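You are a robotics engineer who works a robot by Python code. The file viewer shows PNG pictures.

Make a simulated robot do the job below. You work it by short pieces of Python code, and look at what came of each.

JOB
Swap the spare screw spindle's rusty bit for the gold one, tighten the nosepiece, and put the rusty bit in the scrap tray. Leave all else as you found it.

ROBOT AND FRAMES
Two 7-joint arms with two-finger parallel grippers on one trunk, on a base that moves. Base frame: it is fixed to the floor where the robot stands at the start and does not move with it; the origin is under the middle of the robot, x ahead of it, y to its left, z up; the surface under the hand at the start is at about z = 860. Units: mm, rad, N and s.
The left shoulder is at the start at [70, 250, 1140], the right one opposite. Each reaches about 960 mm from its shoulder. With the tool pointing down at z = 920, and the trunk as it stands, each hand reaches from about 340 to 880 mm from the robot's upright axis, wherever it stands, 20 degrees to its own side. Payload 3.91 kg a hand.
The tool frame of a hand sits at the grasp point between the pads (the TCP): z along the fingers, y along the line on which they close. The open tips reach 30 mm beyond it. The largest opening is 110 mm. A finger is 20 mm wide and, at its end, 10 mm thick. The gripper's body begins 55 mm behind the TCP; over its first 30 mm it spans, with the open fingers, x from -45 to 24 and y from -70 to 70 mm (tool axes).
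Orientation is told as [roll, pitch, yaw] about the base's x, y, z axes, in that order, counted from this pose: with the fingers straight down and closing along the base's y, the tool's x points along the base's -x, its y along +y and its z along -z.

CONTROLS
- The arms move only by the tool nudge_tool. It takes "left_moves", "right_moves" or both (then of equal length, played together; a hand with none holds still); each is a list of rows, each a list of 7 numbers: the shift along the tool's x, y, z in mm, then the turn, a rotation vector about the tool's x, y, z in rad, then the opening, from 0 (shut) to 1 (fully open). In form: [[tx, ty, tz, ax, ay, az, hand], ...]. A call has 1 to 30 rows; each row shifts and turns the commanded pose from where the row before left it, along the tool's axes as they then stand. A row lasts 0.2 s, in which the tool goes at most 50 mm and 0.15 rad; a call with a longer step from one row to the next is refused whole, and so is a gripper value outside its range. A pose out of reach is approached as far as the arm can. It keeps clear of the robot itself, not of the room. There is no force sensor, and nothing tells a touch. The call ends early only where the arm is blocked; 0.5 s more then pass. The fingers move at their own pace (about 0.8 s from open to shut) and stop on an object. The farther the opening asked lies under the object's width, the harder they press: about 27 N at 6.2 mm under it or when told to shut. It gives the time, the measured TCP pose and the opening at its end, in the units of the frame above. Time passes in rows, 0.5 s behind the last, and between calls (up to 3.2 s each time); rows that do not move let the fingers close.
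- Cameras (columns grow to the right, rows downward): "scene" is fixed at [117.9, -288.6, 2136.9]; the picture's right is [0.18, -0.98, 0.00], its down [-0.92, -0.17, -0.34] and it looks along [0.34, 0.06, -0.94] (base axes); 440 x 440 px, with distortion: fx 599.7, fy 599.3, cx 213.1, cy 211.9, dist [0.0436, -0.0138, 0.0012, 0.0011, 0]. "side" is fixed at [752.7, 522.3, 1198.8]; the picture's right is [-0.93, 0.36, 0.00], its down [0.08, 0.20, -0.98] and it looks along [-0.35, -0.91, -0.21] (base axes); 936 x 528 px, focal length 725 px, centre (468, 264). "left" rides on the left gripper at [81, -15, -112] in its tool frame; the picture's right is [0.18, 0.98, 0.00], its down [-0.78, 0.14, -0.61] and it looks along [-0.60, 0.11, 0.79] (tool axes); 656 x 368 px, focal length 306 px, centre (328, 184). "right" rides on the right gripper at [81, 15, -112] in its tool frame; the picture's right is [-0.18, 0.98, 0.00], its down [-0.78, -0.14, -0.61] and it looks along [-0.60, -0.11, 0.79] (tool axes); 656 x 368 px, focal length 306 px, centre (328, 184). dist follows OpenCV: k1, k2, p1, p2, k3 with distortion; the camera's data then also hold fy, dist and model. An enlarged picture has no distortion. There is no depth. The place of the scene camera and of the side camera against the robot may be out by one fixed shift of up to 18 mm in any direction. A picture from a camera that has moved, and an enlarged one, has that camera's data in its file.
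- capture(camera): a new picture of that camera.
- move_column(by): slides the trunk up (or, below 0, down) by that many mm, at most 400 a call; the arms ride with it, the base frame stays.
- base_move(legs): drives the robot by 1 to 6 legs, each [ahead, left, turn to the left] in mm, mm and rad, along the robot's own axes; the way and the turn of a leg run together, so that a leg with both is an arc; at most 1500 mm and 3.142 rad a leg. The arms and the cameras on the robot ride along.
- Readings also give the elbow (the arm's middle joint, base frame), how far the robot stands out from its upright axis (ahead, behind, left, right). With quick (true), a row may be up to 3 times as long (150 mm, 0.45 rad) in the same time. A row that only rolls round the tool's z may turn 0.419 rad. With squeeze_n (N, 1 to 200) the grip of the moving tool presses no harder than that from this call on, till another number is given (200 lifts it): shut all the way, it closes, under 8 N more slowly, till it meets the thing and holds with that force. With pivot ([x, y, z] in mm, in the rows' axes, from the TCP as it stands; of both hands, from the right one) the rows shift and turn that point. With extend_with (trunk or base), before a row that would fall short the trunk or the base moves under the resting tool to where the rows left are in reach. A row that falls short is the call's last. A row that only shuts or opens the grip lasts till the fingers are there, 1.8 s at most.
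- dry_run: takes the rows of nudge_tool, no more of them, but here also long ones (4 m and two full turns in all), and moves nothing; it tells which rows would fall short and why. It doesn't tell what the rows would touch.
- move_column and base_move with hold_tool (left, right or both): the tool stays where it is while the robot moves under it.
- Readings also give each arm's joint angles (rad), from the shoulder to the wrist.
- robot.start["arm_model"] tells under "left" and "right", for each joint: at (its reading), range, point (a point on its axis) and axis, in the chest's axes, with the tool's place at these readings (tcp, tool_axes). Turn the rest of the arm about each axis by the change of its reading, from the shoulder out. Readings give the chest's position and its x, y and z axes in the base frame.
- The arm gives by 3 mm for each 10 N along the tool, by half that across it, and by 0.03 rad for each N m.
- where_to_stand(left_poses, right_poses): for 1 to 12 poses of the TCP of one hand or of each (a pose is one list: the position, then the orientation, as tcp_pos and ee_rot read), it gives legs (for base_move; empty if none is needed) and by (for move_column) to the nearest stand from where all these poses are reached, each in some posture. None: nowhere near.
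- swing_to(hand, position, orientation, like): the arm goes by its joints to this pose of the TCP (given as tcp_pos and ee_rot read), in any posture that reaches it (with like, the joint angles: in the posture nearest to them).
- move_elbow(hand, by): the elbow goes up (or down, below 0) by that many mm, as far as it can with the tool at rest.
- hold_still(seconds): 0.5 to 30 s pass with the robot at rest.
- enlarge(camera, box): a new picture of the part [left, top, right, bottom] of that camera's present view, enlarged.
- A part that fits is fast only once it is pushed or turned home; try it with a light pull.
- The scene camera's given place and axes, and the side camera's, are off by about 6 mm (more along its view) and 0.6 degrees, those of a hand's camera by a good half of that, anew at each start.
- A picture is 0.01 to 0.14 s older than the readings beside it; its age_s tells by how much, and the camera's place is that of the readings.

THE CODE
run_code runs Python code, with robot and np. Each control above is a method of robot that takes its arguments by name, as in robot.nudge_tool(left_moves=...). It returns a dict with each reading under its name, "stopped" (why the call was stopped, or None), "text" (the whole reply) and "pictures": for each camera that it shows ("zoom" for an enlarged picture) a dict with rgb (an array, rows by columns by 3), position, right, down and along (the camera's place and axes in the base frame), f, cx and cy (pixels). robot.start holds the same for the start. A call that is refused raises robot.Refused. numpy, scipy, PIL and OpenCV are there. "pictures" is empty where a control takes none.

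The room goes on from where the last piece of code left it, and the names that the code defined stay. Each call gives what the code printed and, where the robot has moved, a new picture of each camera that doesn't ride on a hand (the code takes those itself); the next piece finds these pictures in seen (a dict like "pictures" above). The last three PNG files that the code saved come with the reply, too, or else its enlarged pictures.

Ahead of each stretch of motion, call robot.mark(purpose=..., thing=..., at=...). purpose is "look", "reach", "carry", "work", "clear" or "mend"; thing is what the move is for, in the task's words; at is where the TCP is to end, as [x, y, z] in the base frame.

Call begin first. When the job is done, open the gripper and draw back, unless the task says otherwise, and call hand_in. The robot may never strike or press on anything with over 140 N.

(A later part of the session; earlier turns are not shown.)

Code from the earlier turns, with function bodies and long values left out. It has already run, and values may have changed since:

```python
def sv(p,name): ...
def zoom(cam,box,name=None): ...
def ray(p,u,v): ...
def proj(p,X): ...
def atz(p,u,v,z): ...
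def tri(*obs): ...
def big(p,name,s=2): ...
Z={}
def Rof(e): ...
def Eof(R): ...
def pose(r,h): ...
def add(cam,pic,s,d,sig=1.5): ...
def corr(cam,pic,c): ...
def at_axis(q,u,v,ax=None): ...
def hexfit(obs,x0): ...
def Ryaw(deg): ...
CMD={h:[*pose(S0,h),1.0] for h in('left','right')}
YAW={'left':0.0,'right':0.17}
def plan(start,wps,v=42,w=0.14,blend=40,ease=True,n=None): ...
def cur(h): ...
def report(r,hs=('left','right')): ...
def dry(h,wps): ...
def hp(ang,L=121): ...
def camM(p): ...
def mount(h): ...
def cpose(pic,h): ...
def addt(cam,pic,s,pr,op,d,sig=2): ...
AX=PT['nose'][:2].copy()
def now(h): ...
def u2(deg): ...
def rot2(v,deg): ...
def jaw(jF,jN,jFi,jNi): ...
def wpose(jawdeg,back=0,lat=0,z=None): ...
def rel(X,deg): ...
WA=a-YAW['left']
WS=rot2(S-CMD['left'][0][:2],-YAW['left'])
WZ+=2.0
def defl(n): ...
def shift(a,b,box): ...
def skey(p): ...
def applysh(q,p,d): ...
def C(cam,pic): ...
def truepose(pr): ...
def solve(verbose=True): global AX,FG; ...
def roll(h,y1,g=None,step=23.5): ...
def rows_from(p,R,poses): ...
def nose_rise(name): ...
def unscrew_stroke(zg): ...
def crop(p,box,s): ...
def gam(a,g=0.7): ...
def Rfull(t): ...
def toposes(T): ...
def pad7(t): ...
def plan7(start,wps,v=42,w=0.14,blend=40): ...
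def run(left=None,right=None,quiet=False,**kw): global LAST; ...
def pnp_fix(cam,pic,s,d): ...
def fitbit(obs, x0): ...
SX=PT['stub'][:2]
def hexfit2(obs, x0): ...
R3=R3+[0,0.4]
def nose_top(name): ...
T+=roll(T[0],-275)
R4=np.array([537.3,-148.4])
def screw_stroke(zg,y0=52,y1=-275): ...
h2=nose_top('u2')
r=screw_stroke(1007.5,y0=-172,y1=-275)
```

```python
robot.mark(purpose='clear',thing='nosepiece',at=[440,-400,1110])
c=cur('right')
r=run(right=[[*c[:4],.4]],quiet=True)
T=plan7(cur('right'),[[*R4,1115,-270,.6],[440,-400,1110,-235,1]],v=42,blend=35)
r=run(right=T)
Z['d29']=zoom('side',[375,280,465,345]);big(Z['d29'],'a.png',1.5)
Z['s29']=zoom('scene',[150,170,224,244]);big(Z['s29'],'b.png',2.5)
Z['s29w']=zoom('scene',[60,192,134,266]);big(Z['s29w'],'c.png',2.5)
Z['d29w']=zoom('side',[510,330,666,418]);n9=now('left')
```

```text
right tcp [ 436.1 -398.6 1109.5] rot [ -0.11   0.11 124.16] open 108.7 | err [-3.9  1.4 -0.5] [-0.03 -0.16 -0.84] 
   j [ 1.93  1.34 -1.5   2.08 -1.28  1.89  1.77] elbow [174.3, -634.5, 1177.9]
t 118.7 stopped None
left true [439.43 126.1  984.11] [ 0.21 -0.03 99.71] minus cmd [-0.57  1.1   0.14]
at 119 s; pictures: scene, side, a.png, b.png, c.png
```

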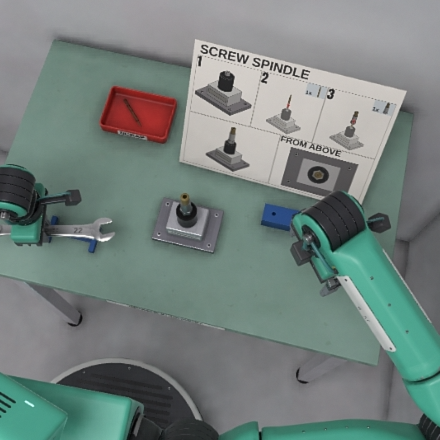

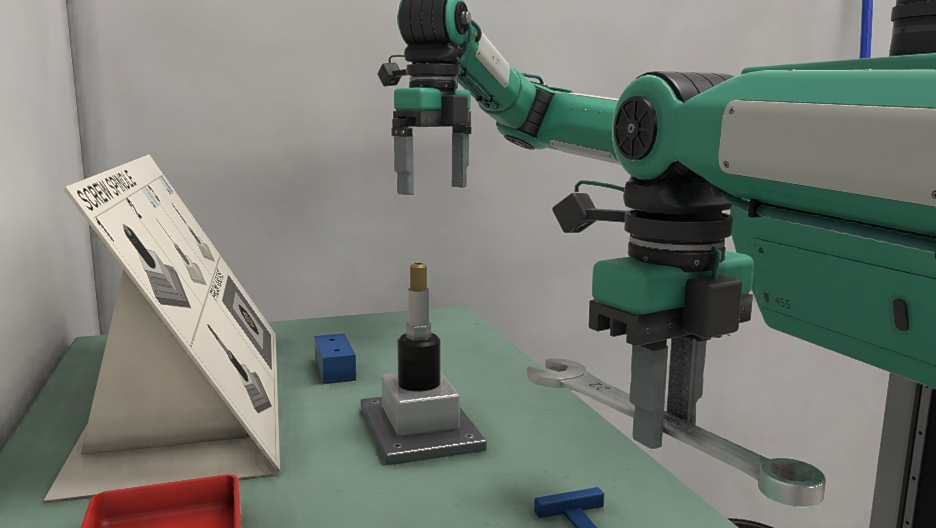

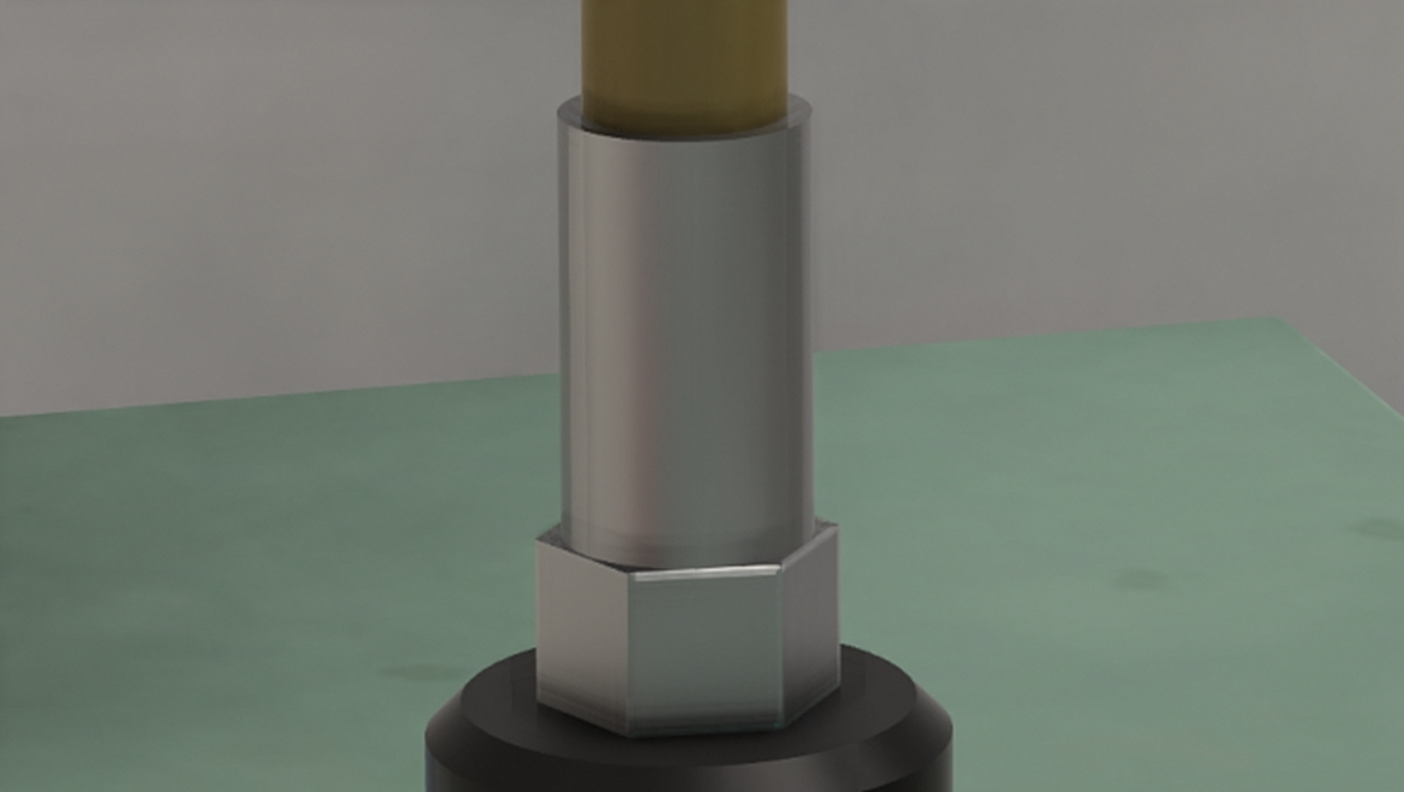

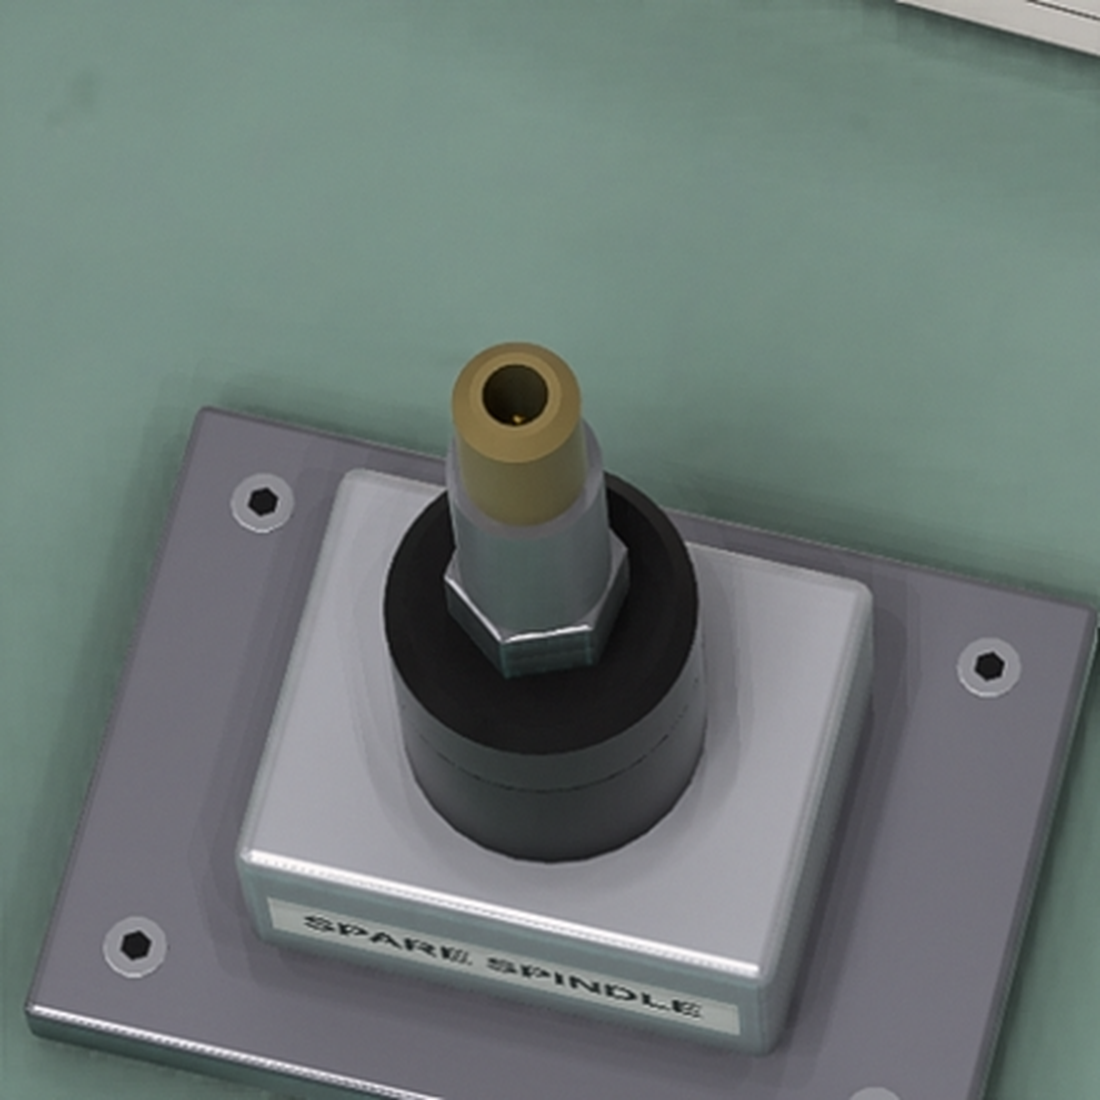

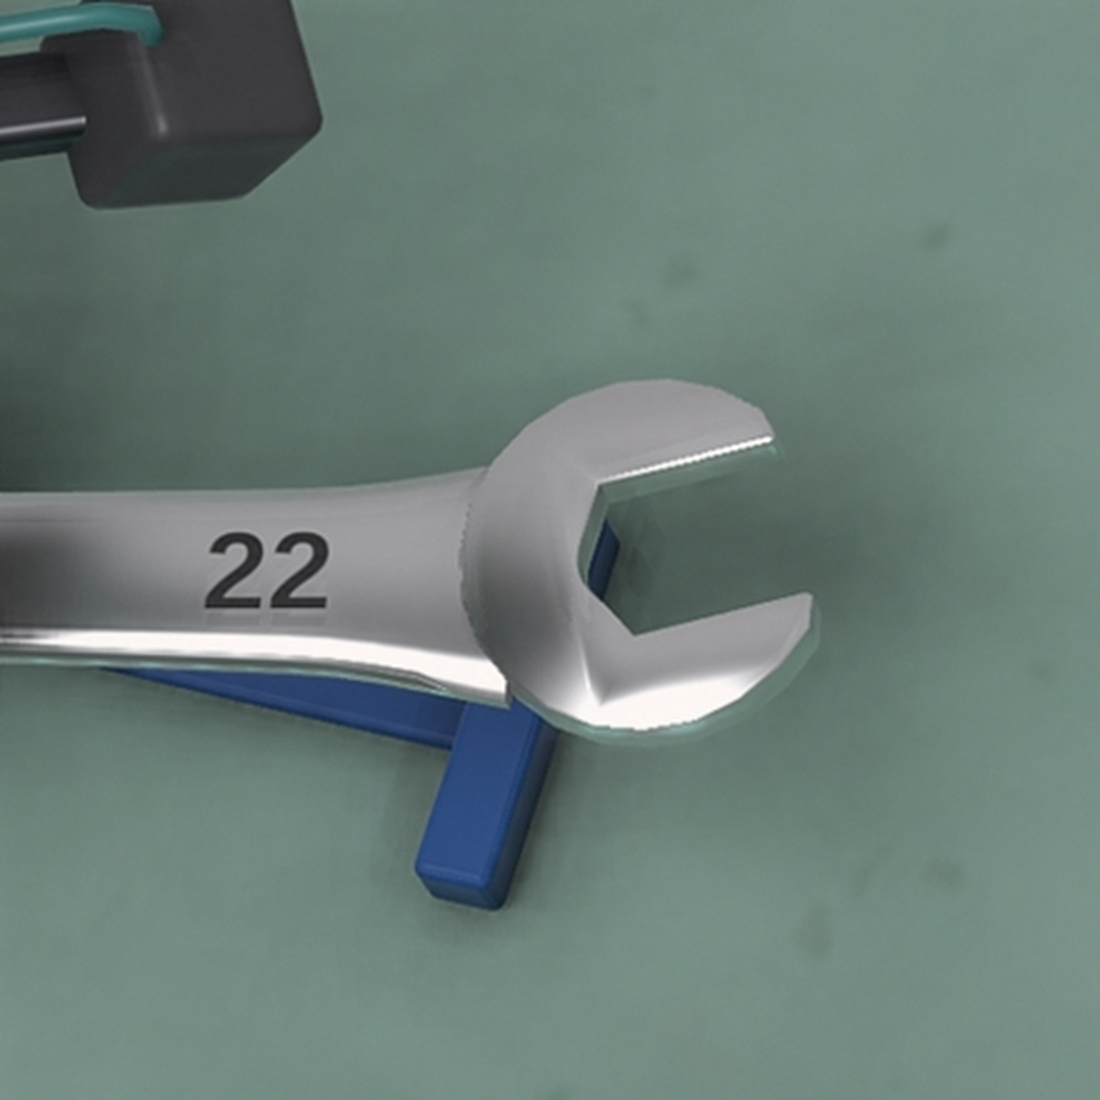

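```python
qd=C('side',Z['d29']);qs=C('scene',Z['s29'])
xh=hexfit2([(qd,1.5,1,535,539),(qd,1.5,1,629,574),(qd,1.5,1,781,568),(qd,1.5,1,838,524),(qd,1.5,0,538,701),(qd,1.5,0,630,737),(qd,1.5,0,782,730),(qd,1.5,0,840,685),
 (qs,2.5,1,446,577),(qs,2.5,1,503,641),(qs,2.5,0,507,678),(qs,2.5,1,592,627),(qs,2.5,0,596,663),(qs,2.5,1,628,551)],[np.radians(49),960,*SX])
qw=C('scene',Z['s29w'])
big(Z['d29w'],'a.png',1.5)
for z in(969,971,973):
    pts=[atz(qw,u/2.5,v/2.5,z) for u,v in[(772,436),(809,592),(597,484),(636,636)]]
    S,a=jaw(*pts);print(z,rot2(S-CMD['left'][0][:2],-YAW['left']),a-YAW['left'],proj(C('side',Z['d29w']),pts[1])*1.5,proj(C('side',Z['d29w']),pts[3])*1.5)
print(WS,WA,WZ)
```

```text
ang 49.5875211952055 zbot 960.2323589698896 off [ 0.06 -0.07] [ 1.06  0.72 -1.17  0.24  0.29 -1.37  0.71  0.96 -0.15 -0.18 -0.72  0.27  0.12 -0.84 -0.7   0.08 -1.04 -0.88 -0.9   1.98 -0.22 -0.26  1.43  1.94
  1.15  0.83 -0.92 -2.8 ]
969 [-123.7    -3.56] -163.88578402818518 [316.54 285.36] [516.7 344.7]
971 [-124.09   -2.89] -163.88578402818504 [320.36 263.83] [520.19 322.49]
973 [-124.49   -2.22] -163.88578402818516 [324.17 242.32] [523.67 300.31]
[-124.69   -3.36] -164.1787490864071 983.961760094747
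at 119 s; pictures: a.png
```

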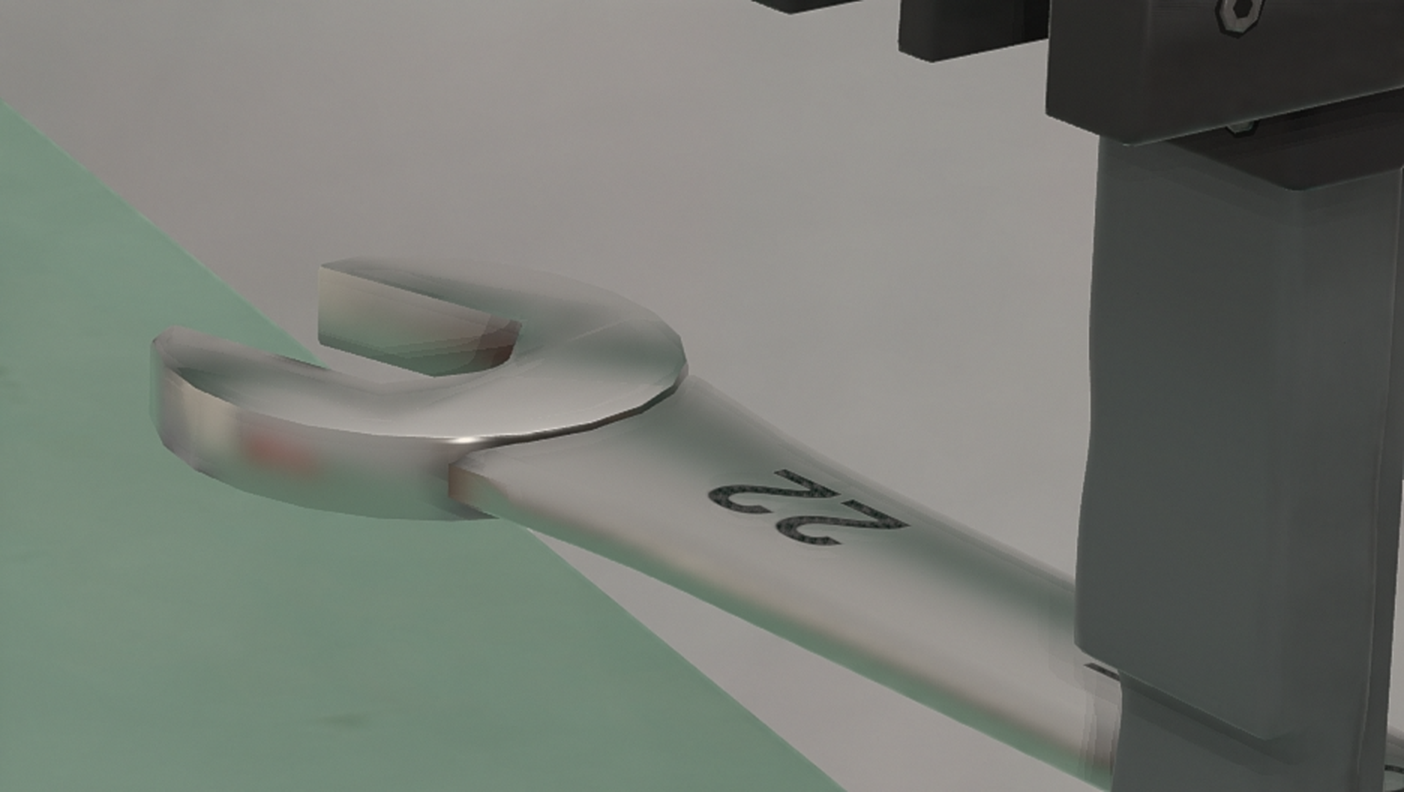

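```python
AX=SX+[0.06,-0.05];JD=-70.4;WS=np.array([-124.4,-3.2])
robot.mark(purpose='carry',thing='wrench onto the nosepiece hex',at=wpose(JD,1.3)[:3])
T=plan(cur('left'),[wpose(JD,70),wpose(JD,28.5)],v=32,blend=25)
r=run(left=T);n10=now('left')
Z['s30']=zoom('scene',[140,170,214,244]);big(Z['s30'],'a.png',2.5)
Z['d30']=zoom('side',[360,285,516,373]);big(Z['d30'],'b.png',1.5)
```

```text
left tcp [516.    3.6 983.8] rot [ 0.06 -0.06 93.85] open 22.6 | err [-0.12  2.86 -0.16] [0.05 0.06 0.07] 
   j [ 1.62  0.35 -1.53  1.82 -1.51  1.61 -0.04] elbow [452.3, 368.8, 1153.9]
t 120.6 stopped None
left true [514.4    3.37 986.24] [ 0.04 -0.02 93.79] minus cmd [-1.72  2.63  2.28]
at 121 s; pictures: scene, side, a.png, b.png
```

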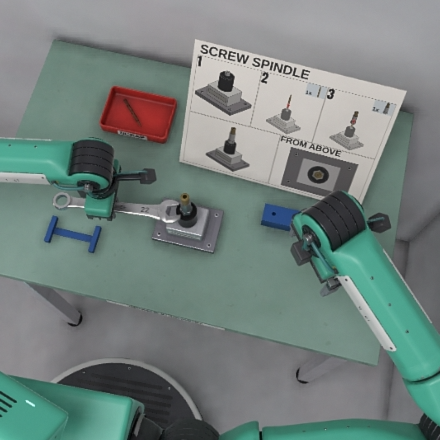

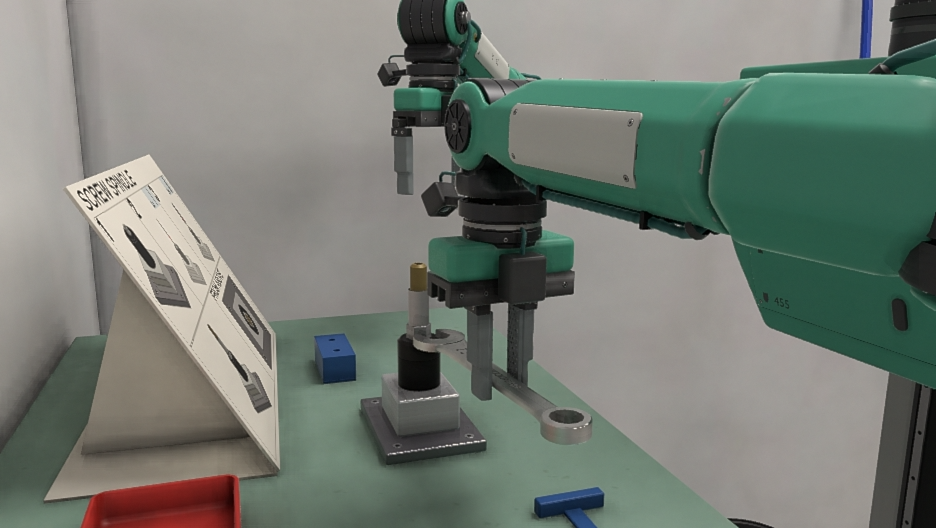

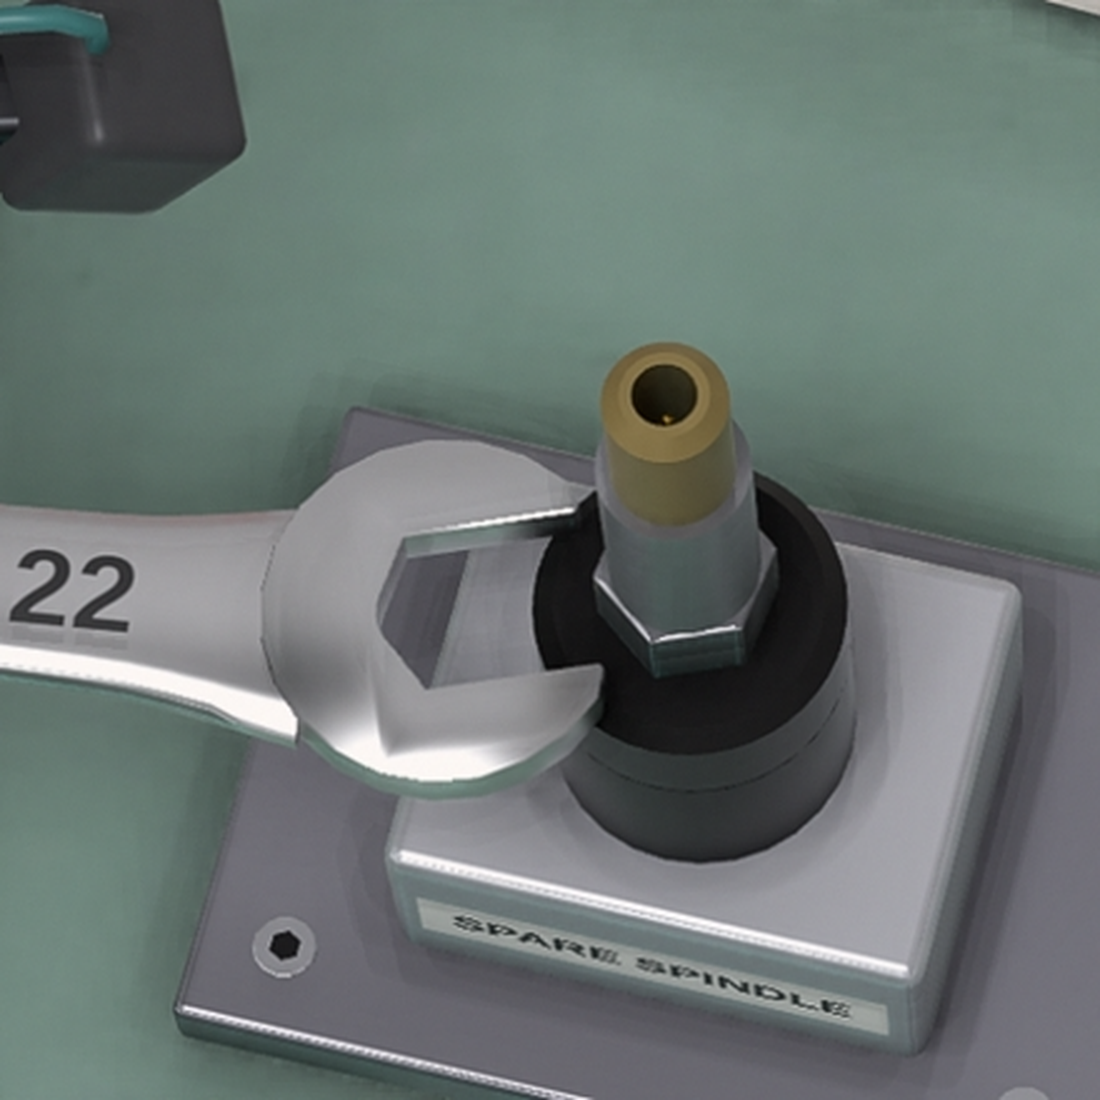

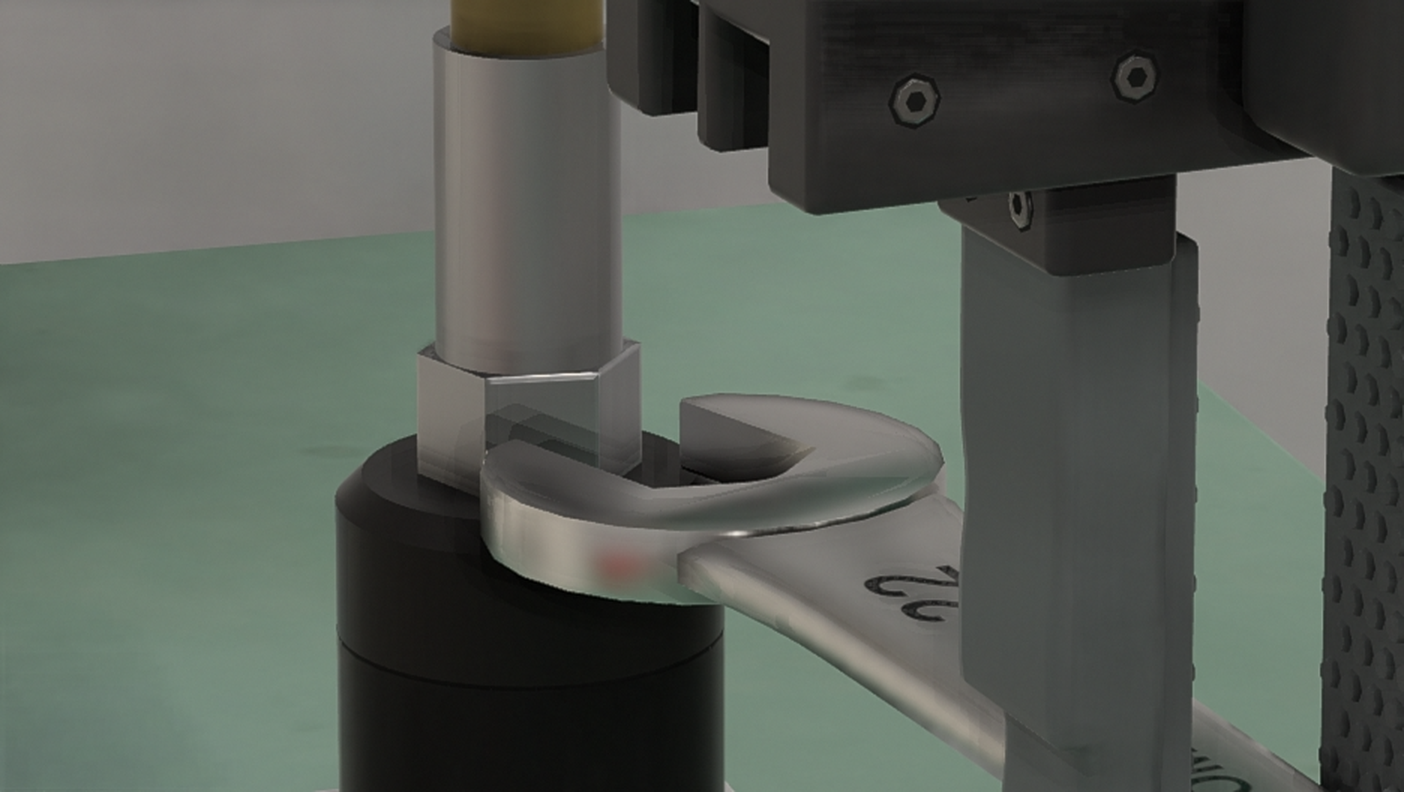

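```python
qs=C('scene',Z['s30']);qd=C('side',Z['d30'])
jN=tri((qs,599/2.5,663/2.5),(qd,680/1.5,401/1.5));jNi=tri((qs,428/2.5,688/2.5),(qd,816/1.5,449/1.5))
jF=tri((qs,576/2.5,508/2.5),(qd,517/1.5,440/1.5));jFi=tri((qs,404/2.5,537/2.5),(qd,652/1.5,487/1.5));print(jN,jNi,jF,jFi)
z=np.mean([j[0][2] for j in(jN,jNi,jF,jFi)])
pts=[atz(qs,u/2.5,v/2.5,z) for u,v in[(576,508),(599,663),(404,537),(428,688)]]
S,a=jaw(*pts);print(z,S,a)
print('S rel',rel(S,JD),[rel(p,JD) for p in pts],[rel(j[0],JD) for j in(jF,jN,jFi,jNi)])
```

```text
(array([ 522.33, -140.69,  969.12]), [0.07964712499077382, 0.07964712499074326]) (array([ 514.38, -118.29,  969.34]), [0.029351836699925794, 0.029351836699921467]) (array([ 543.99, -133.03,  969.22]), [0.03859733829860767, 0.03859733829869807]) (array([ 535.65, -110.64,  969.62]), [0.21328518937859425, 0.2132851893785098])
969.3254015278493 [ 527.19 -120.52] -70.16271710030341
S rel [-31.11   0.59] [array([-13.66,  12.21]), array([-13.79, -10.9 ]), array([-37.72,  11.82]), array([-37.49, -10.7 ])] [array([-13.69,  12.22]), array([-13.74, -10.76]), array([-37.58,  11.88]), array([-37.51, -10.73])]
at 121 s; pictures: none, as the robot has not moved
```

```python
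WS=rot2(S-CMD['left'][0][:2],-YAW['left']);WZ+=1.6
r=run(left=[wpose(JD,b) for b in(29,26,23.3,21)]);n11=now('left')
Z['s31']=zoom('scene',[140,170,214,244]);big(Z['s31'],'a.png',2.5)
Z['d31']=zoom('side',[360,285,516,373]);big(Z['d31'],'b.png',1.5)
```

```text
left tcp [518.   -8.7 987.9] rot [-0.06  0.   93.85] open 22.6 | err [-0.95  0.27  2.34] [ 0.   -0.06  0.07] 
   j [ 1.63  0.33 -1.53  1.79 -1.51  1.62 -0.04] elbow [453.6, 359.5, 1160.3]
t 121.9 stopped None
left true [518.    -7.92 987.52] [-0.01 -0.09 93.85] minus cmd [-0.96  1.05  1.96]
at 122 s; pictures: scene, side, a.png, b.png
```

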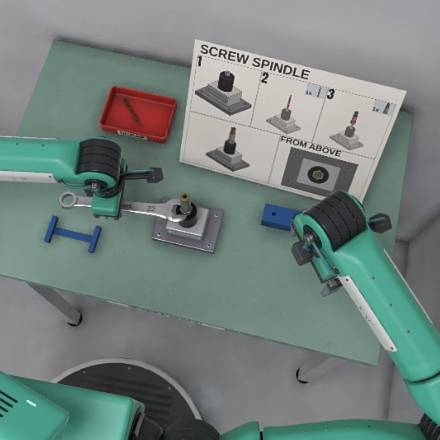

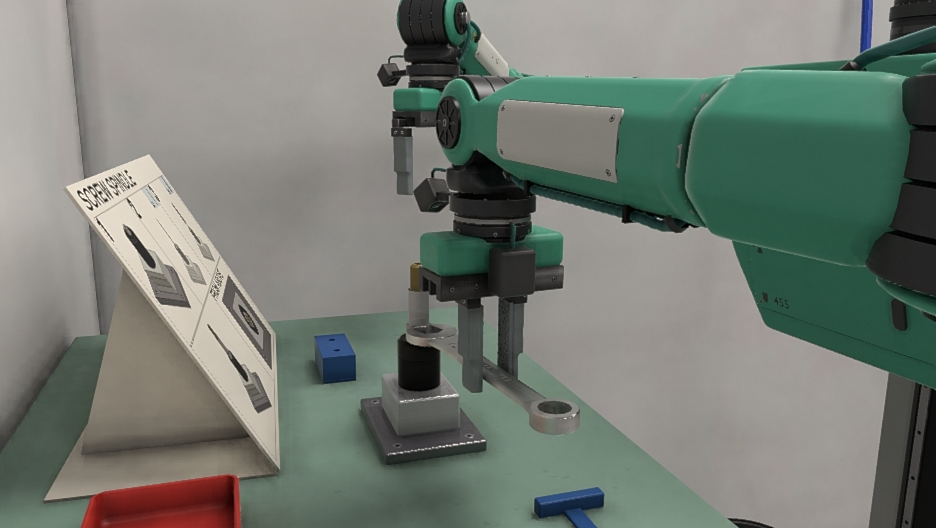

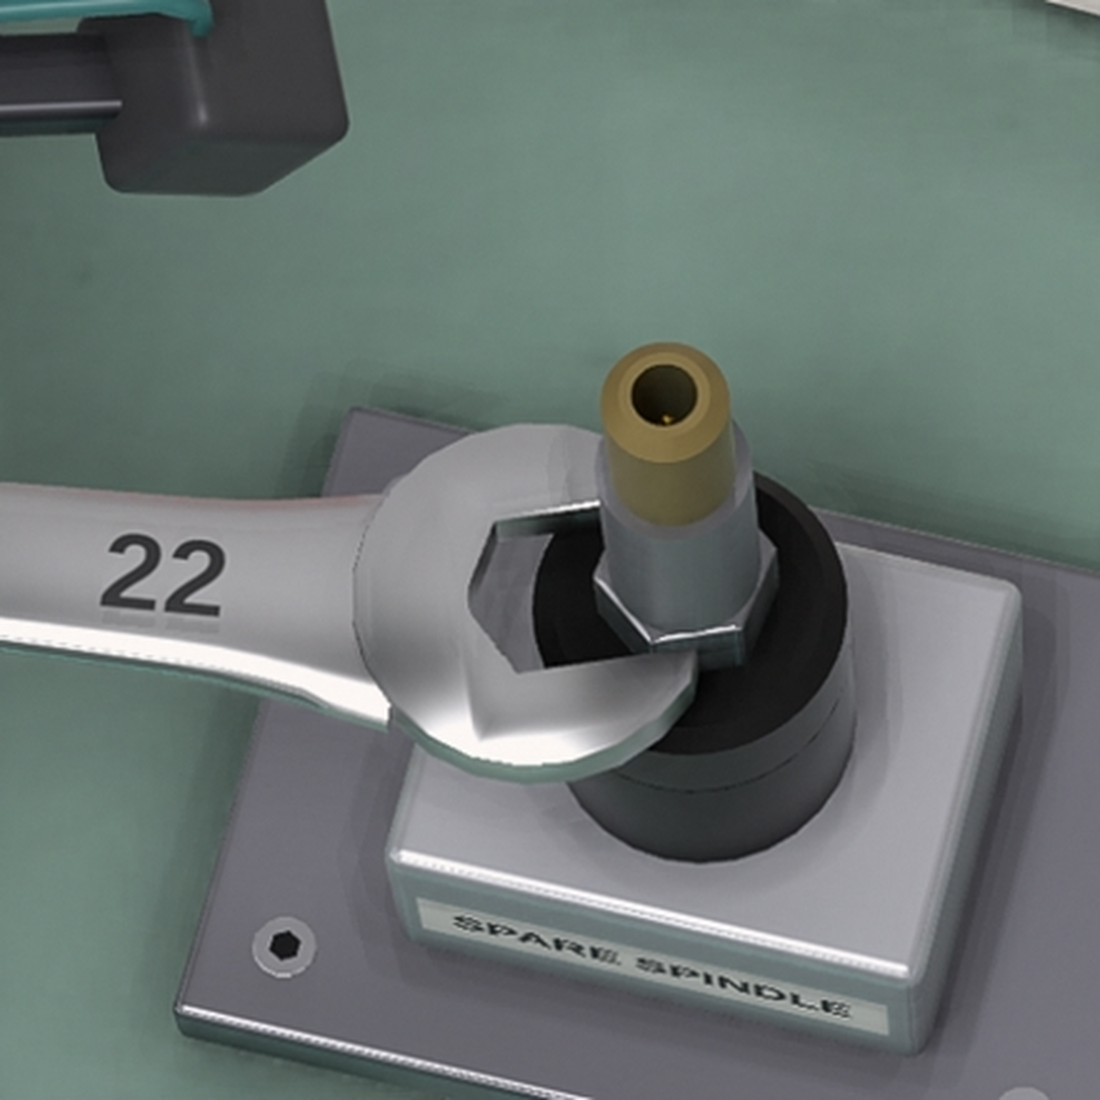

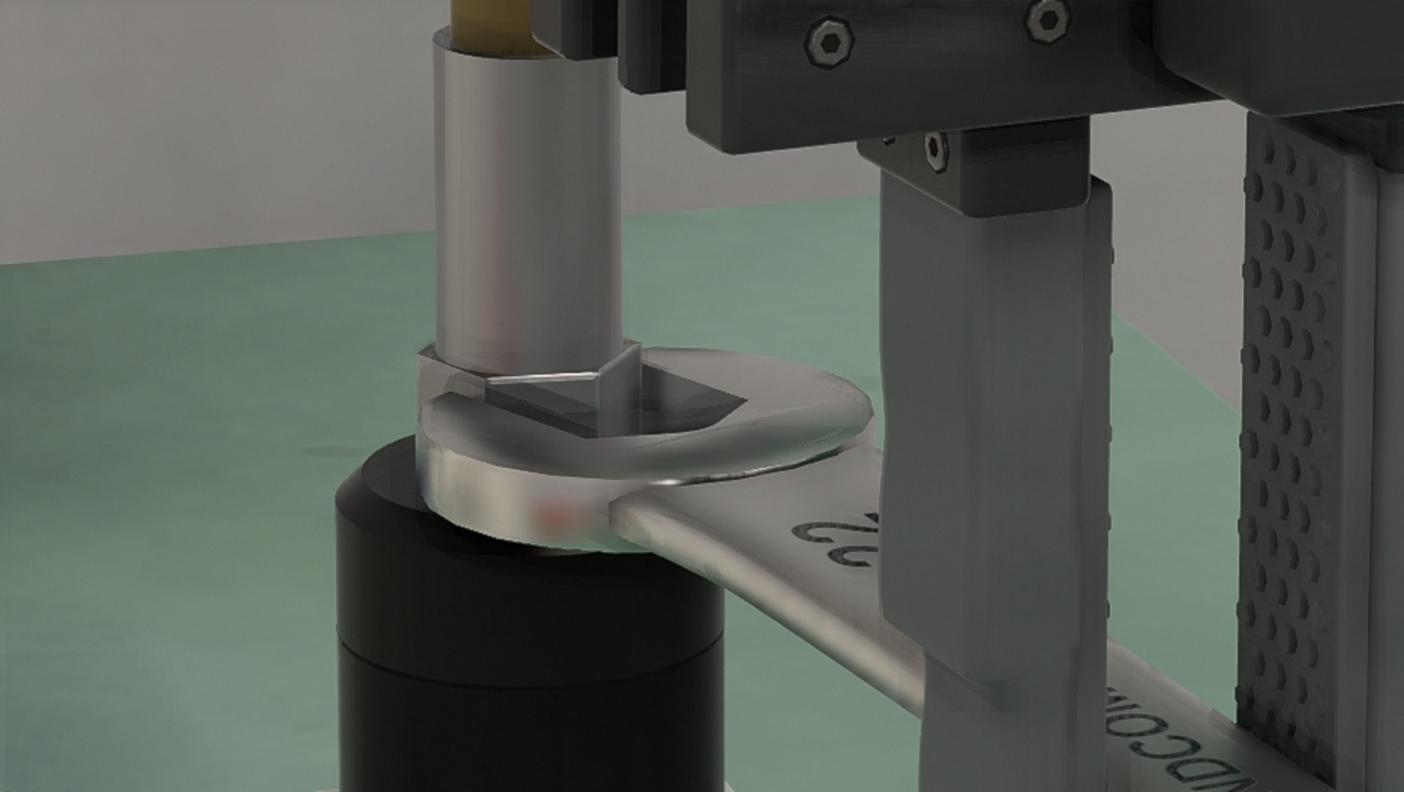

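```python
WZ-=0.7;BK=3.0
r=run(left=plan(cur('left'),[wpose(JD,BK)],v=8));n12=now('left');defl(n12)
Z['s32']=zoom('scene',[140,170,214,244]);big(Z['s32'],'a.png',2)
if not r['stopped'] and np.linalg.norm((n12[0]-CMD['left'][0])[:2])<3.5:
    robot.mark(purpose='work',thing='tighten the nosepiece with the wrench',at=wpose(JD-26,BK)[:3])
    r=run(left=[wpose(JD-d,BK) for d in(1.5,4,7,10,13,16,18.5,20.2,21)]);n13=now('left');defl(n13)
    Z['s33']=zoom('scene',[140,170,214,244]);big(Z['s33'],'b.png',2.5)
    Z['d33']=zoom('side',[360,285,516,373]);big(Z['d33'],'c.png',1.5)
```

```text
left tcp [524.3 -24.6 985.7] rot [-0.17  0.   94.08] open 22.6 | err [-0.69  1.33  0.84] [ 0.01 -0.17  0.3 ] 
   j [ 1.63  0.28 -1.53  1.74 -1.51  1.62 -0.04] elbow [461.6, 343.4, 1161.5]
t 123.0 stopped None
left true [523.22 -25.65 986.96] [-0.06 -0.27 94.1 ] minus cmd [-1.78  0.28  2.1 ]
tangential 1.7534807474203362 radial 0.3959991635946662 z 2.1028569337508998 yaw err 0.32467991799578044
left tcp [566.5 -27.5 986.9] rot [ 0.34 -0.06 73.22] open 22.5 | err [-3.77  2.35  2.04] [0.16 0.31 0.45] 
   j [ 1.62  0.25 -1.53  1.59 -1.52  1.63 -0.52] elbow [463.8, 328.2, 1157.6]
t 125.0 stopped None
left true [567.95 -28.07 987.61] [ 0.25 -0.17 73.16] minus cmd [-2.32  1.78  2.75]
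tangential 2.7428609651747258 radial 1.013760983308576 z 2.74886893858411 yaw err 0.3802732423996815
at 125 s; pictures: scene, side, a.png, b.png, c.png
```

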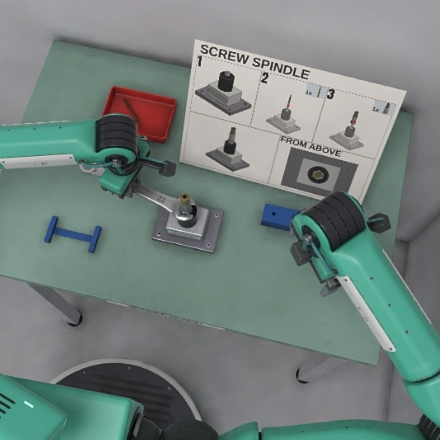

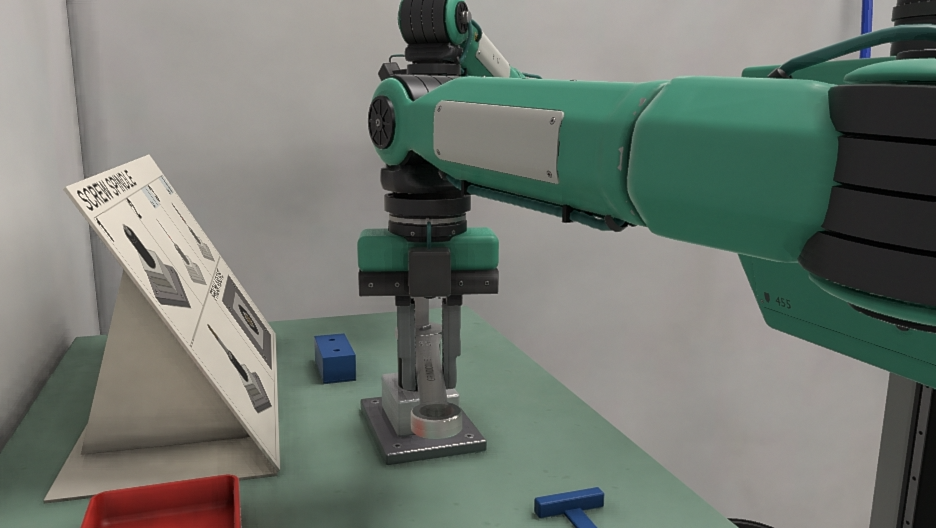

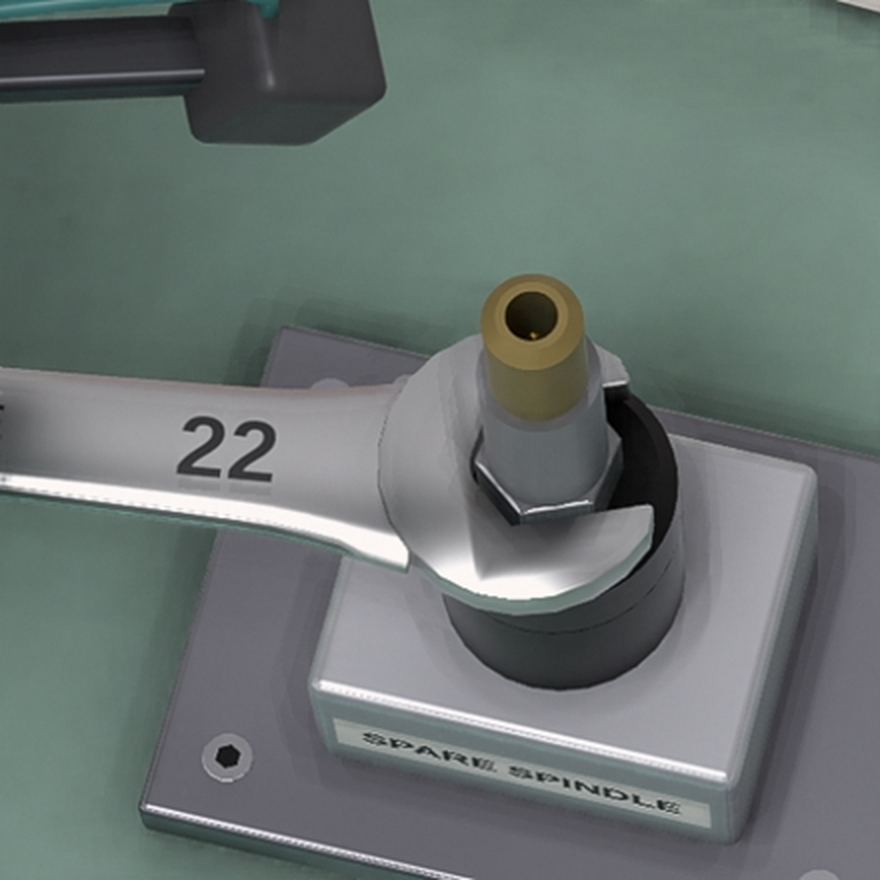

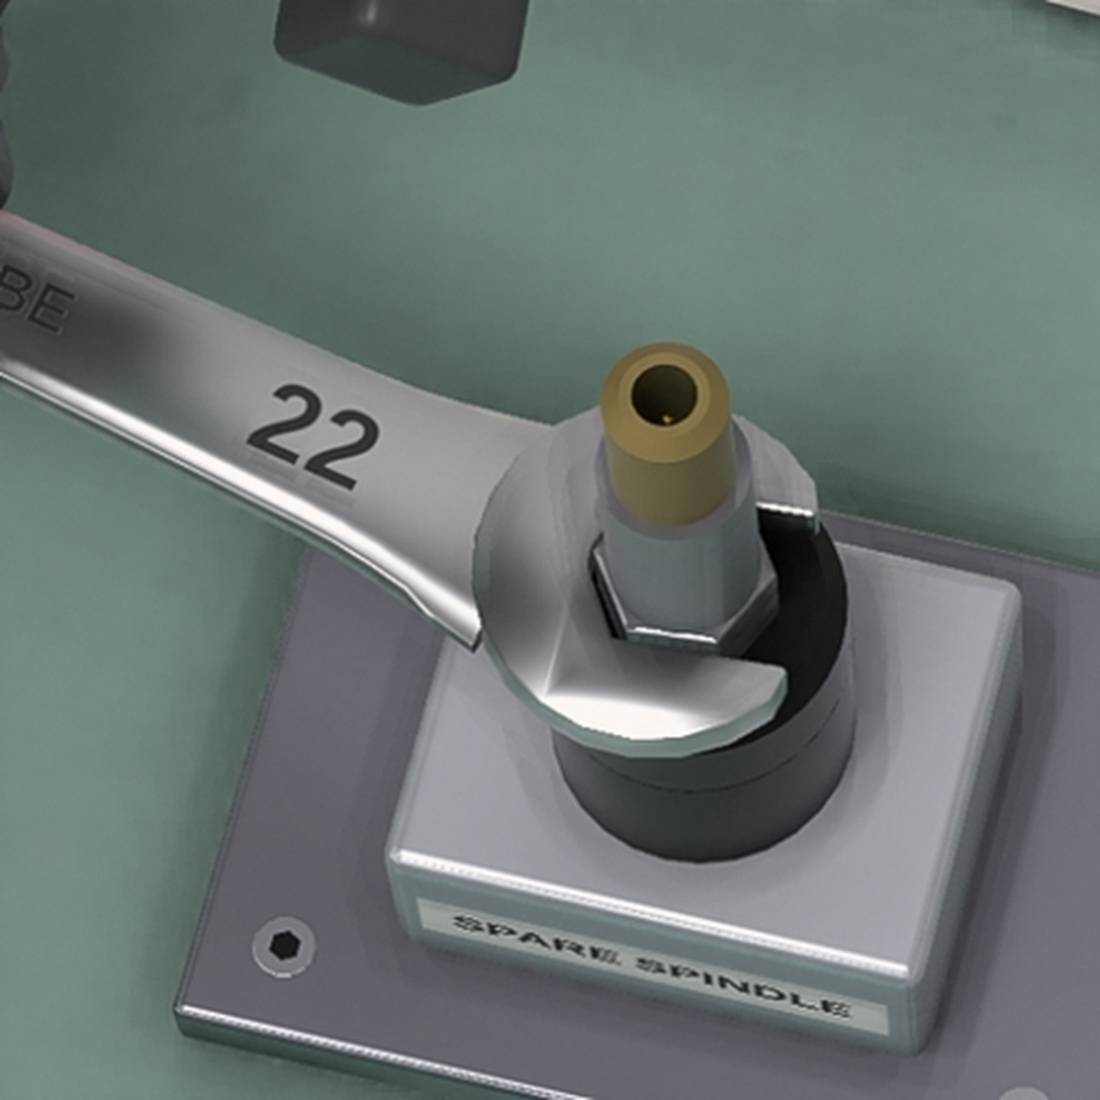

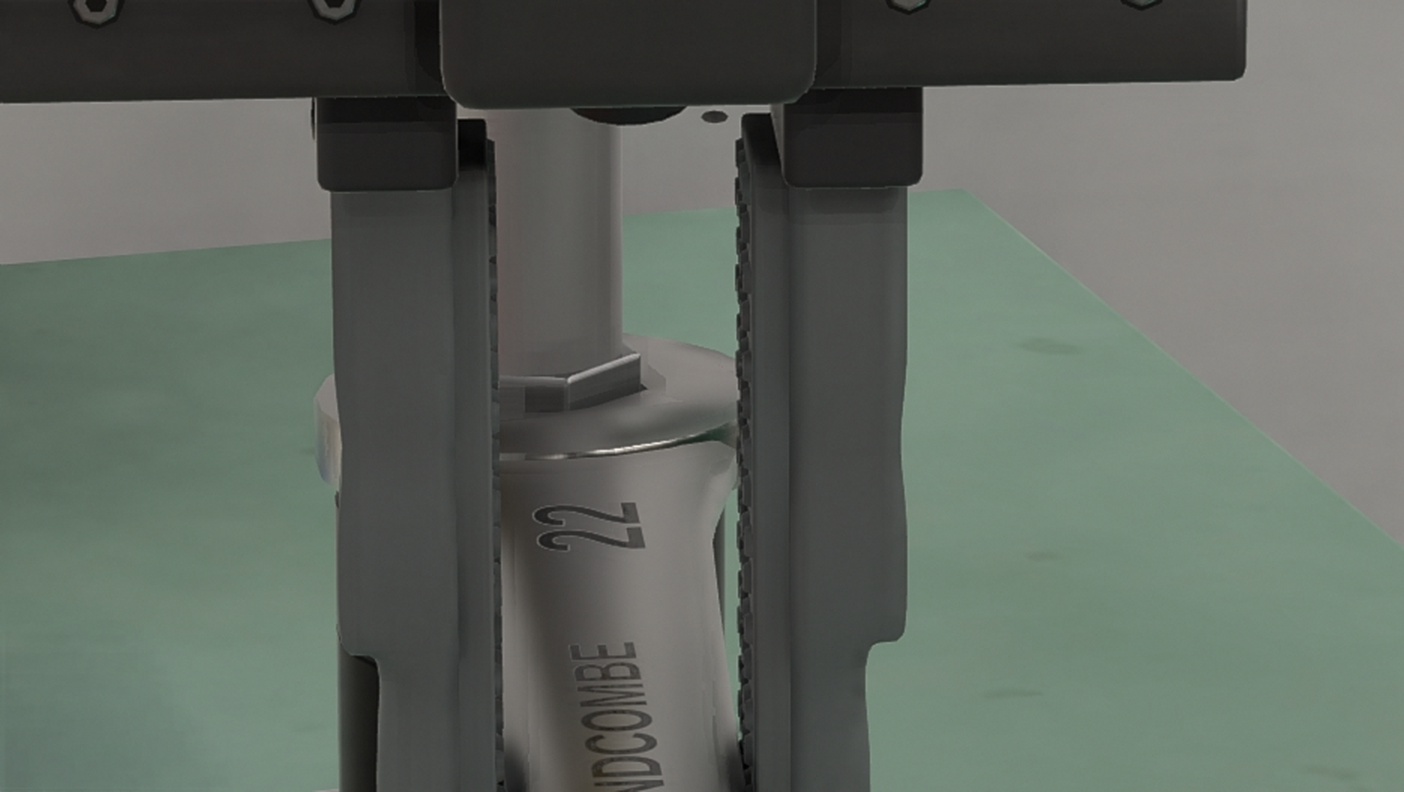

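```python
def hexang(ps):
    q=C('scene',Z[ps[0]]);P=[atz(q,u/2.5,v/2.5,974.1)[:2]-AX for u,v in ps[1]]
    return [round(float(np.degrees(np.arctan2(p[1],p[0]))%60),1) for p in P]
print(hexang(('s33',[(594,548),(621,626),(714,640),(776,577)])))
r=run(left=[wpose(JD-d,BK) for d in(22.5,24.3,25.7,26.5)]);n14=now('left');defl(n14)
Z['s34']=zoom('scene',[140,170,214,244]);big(Z['s34'],'b.png',2.5)
Z['d34']=zoom('side',[360,285,516,373]);big(Z['d34'],'c.png',1.5)
```

```text
[30.8, 27.4, 30.2, 30.5]
left tcp [577.5 -31.1 986.4] rot [ 0.34  0.11 68.12] open 22.5 | err [-4.13  2.48  1.54] [0.02 0.36 0.85] 
   j [ 1.62  0.23 -1.53  1.54 -1.52  1.63 -0.64] elbow [463.4, 323.7, 1157.0]
t 126.1 stopped None
left true [576.35 -30.99 987.08] [ 0.55 -0.02 68.15] minus cmd [-5.29  2.59  2.22]
tangential 5.875710668397299 radial 0.34497740074634264 z 2.221351762119184 yaw err 0.8705293587213134
at 126 s; pictures: scene, side, b.png, c.png
```

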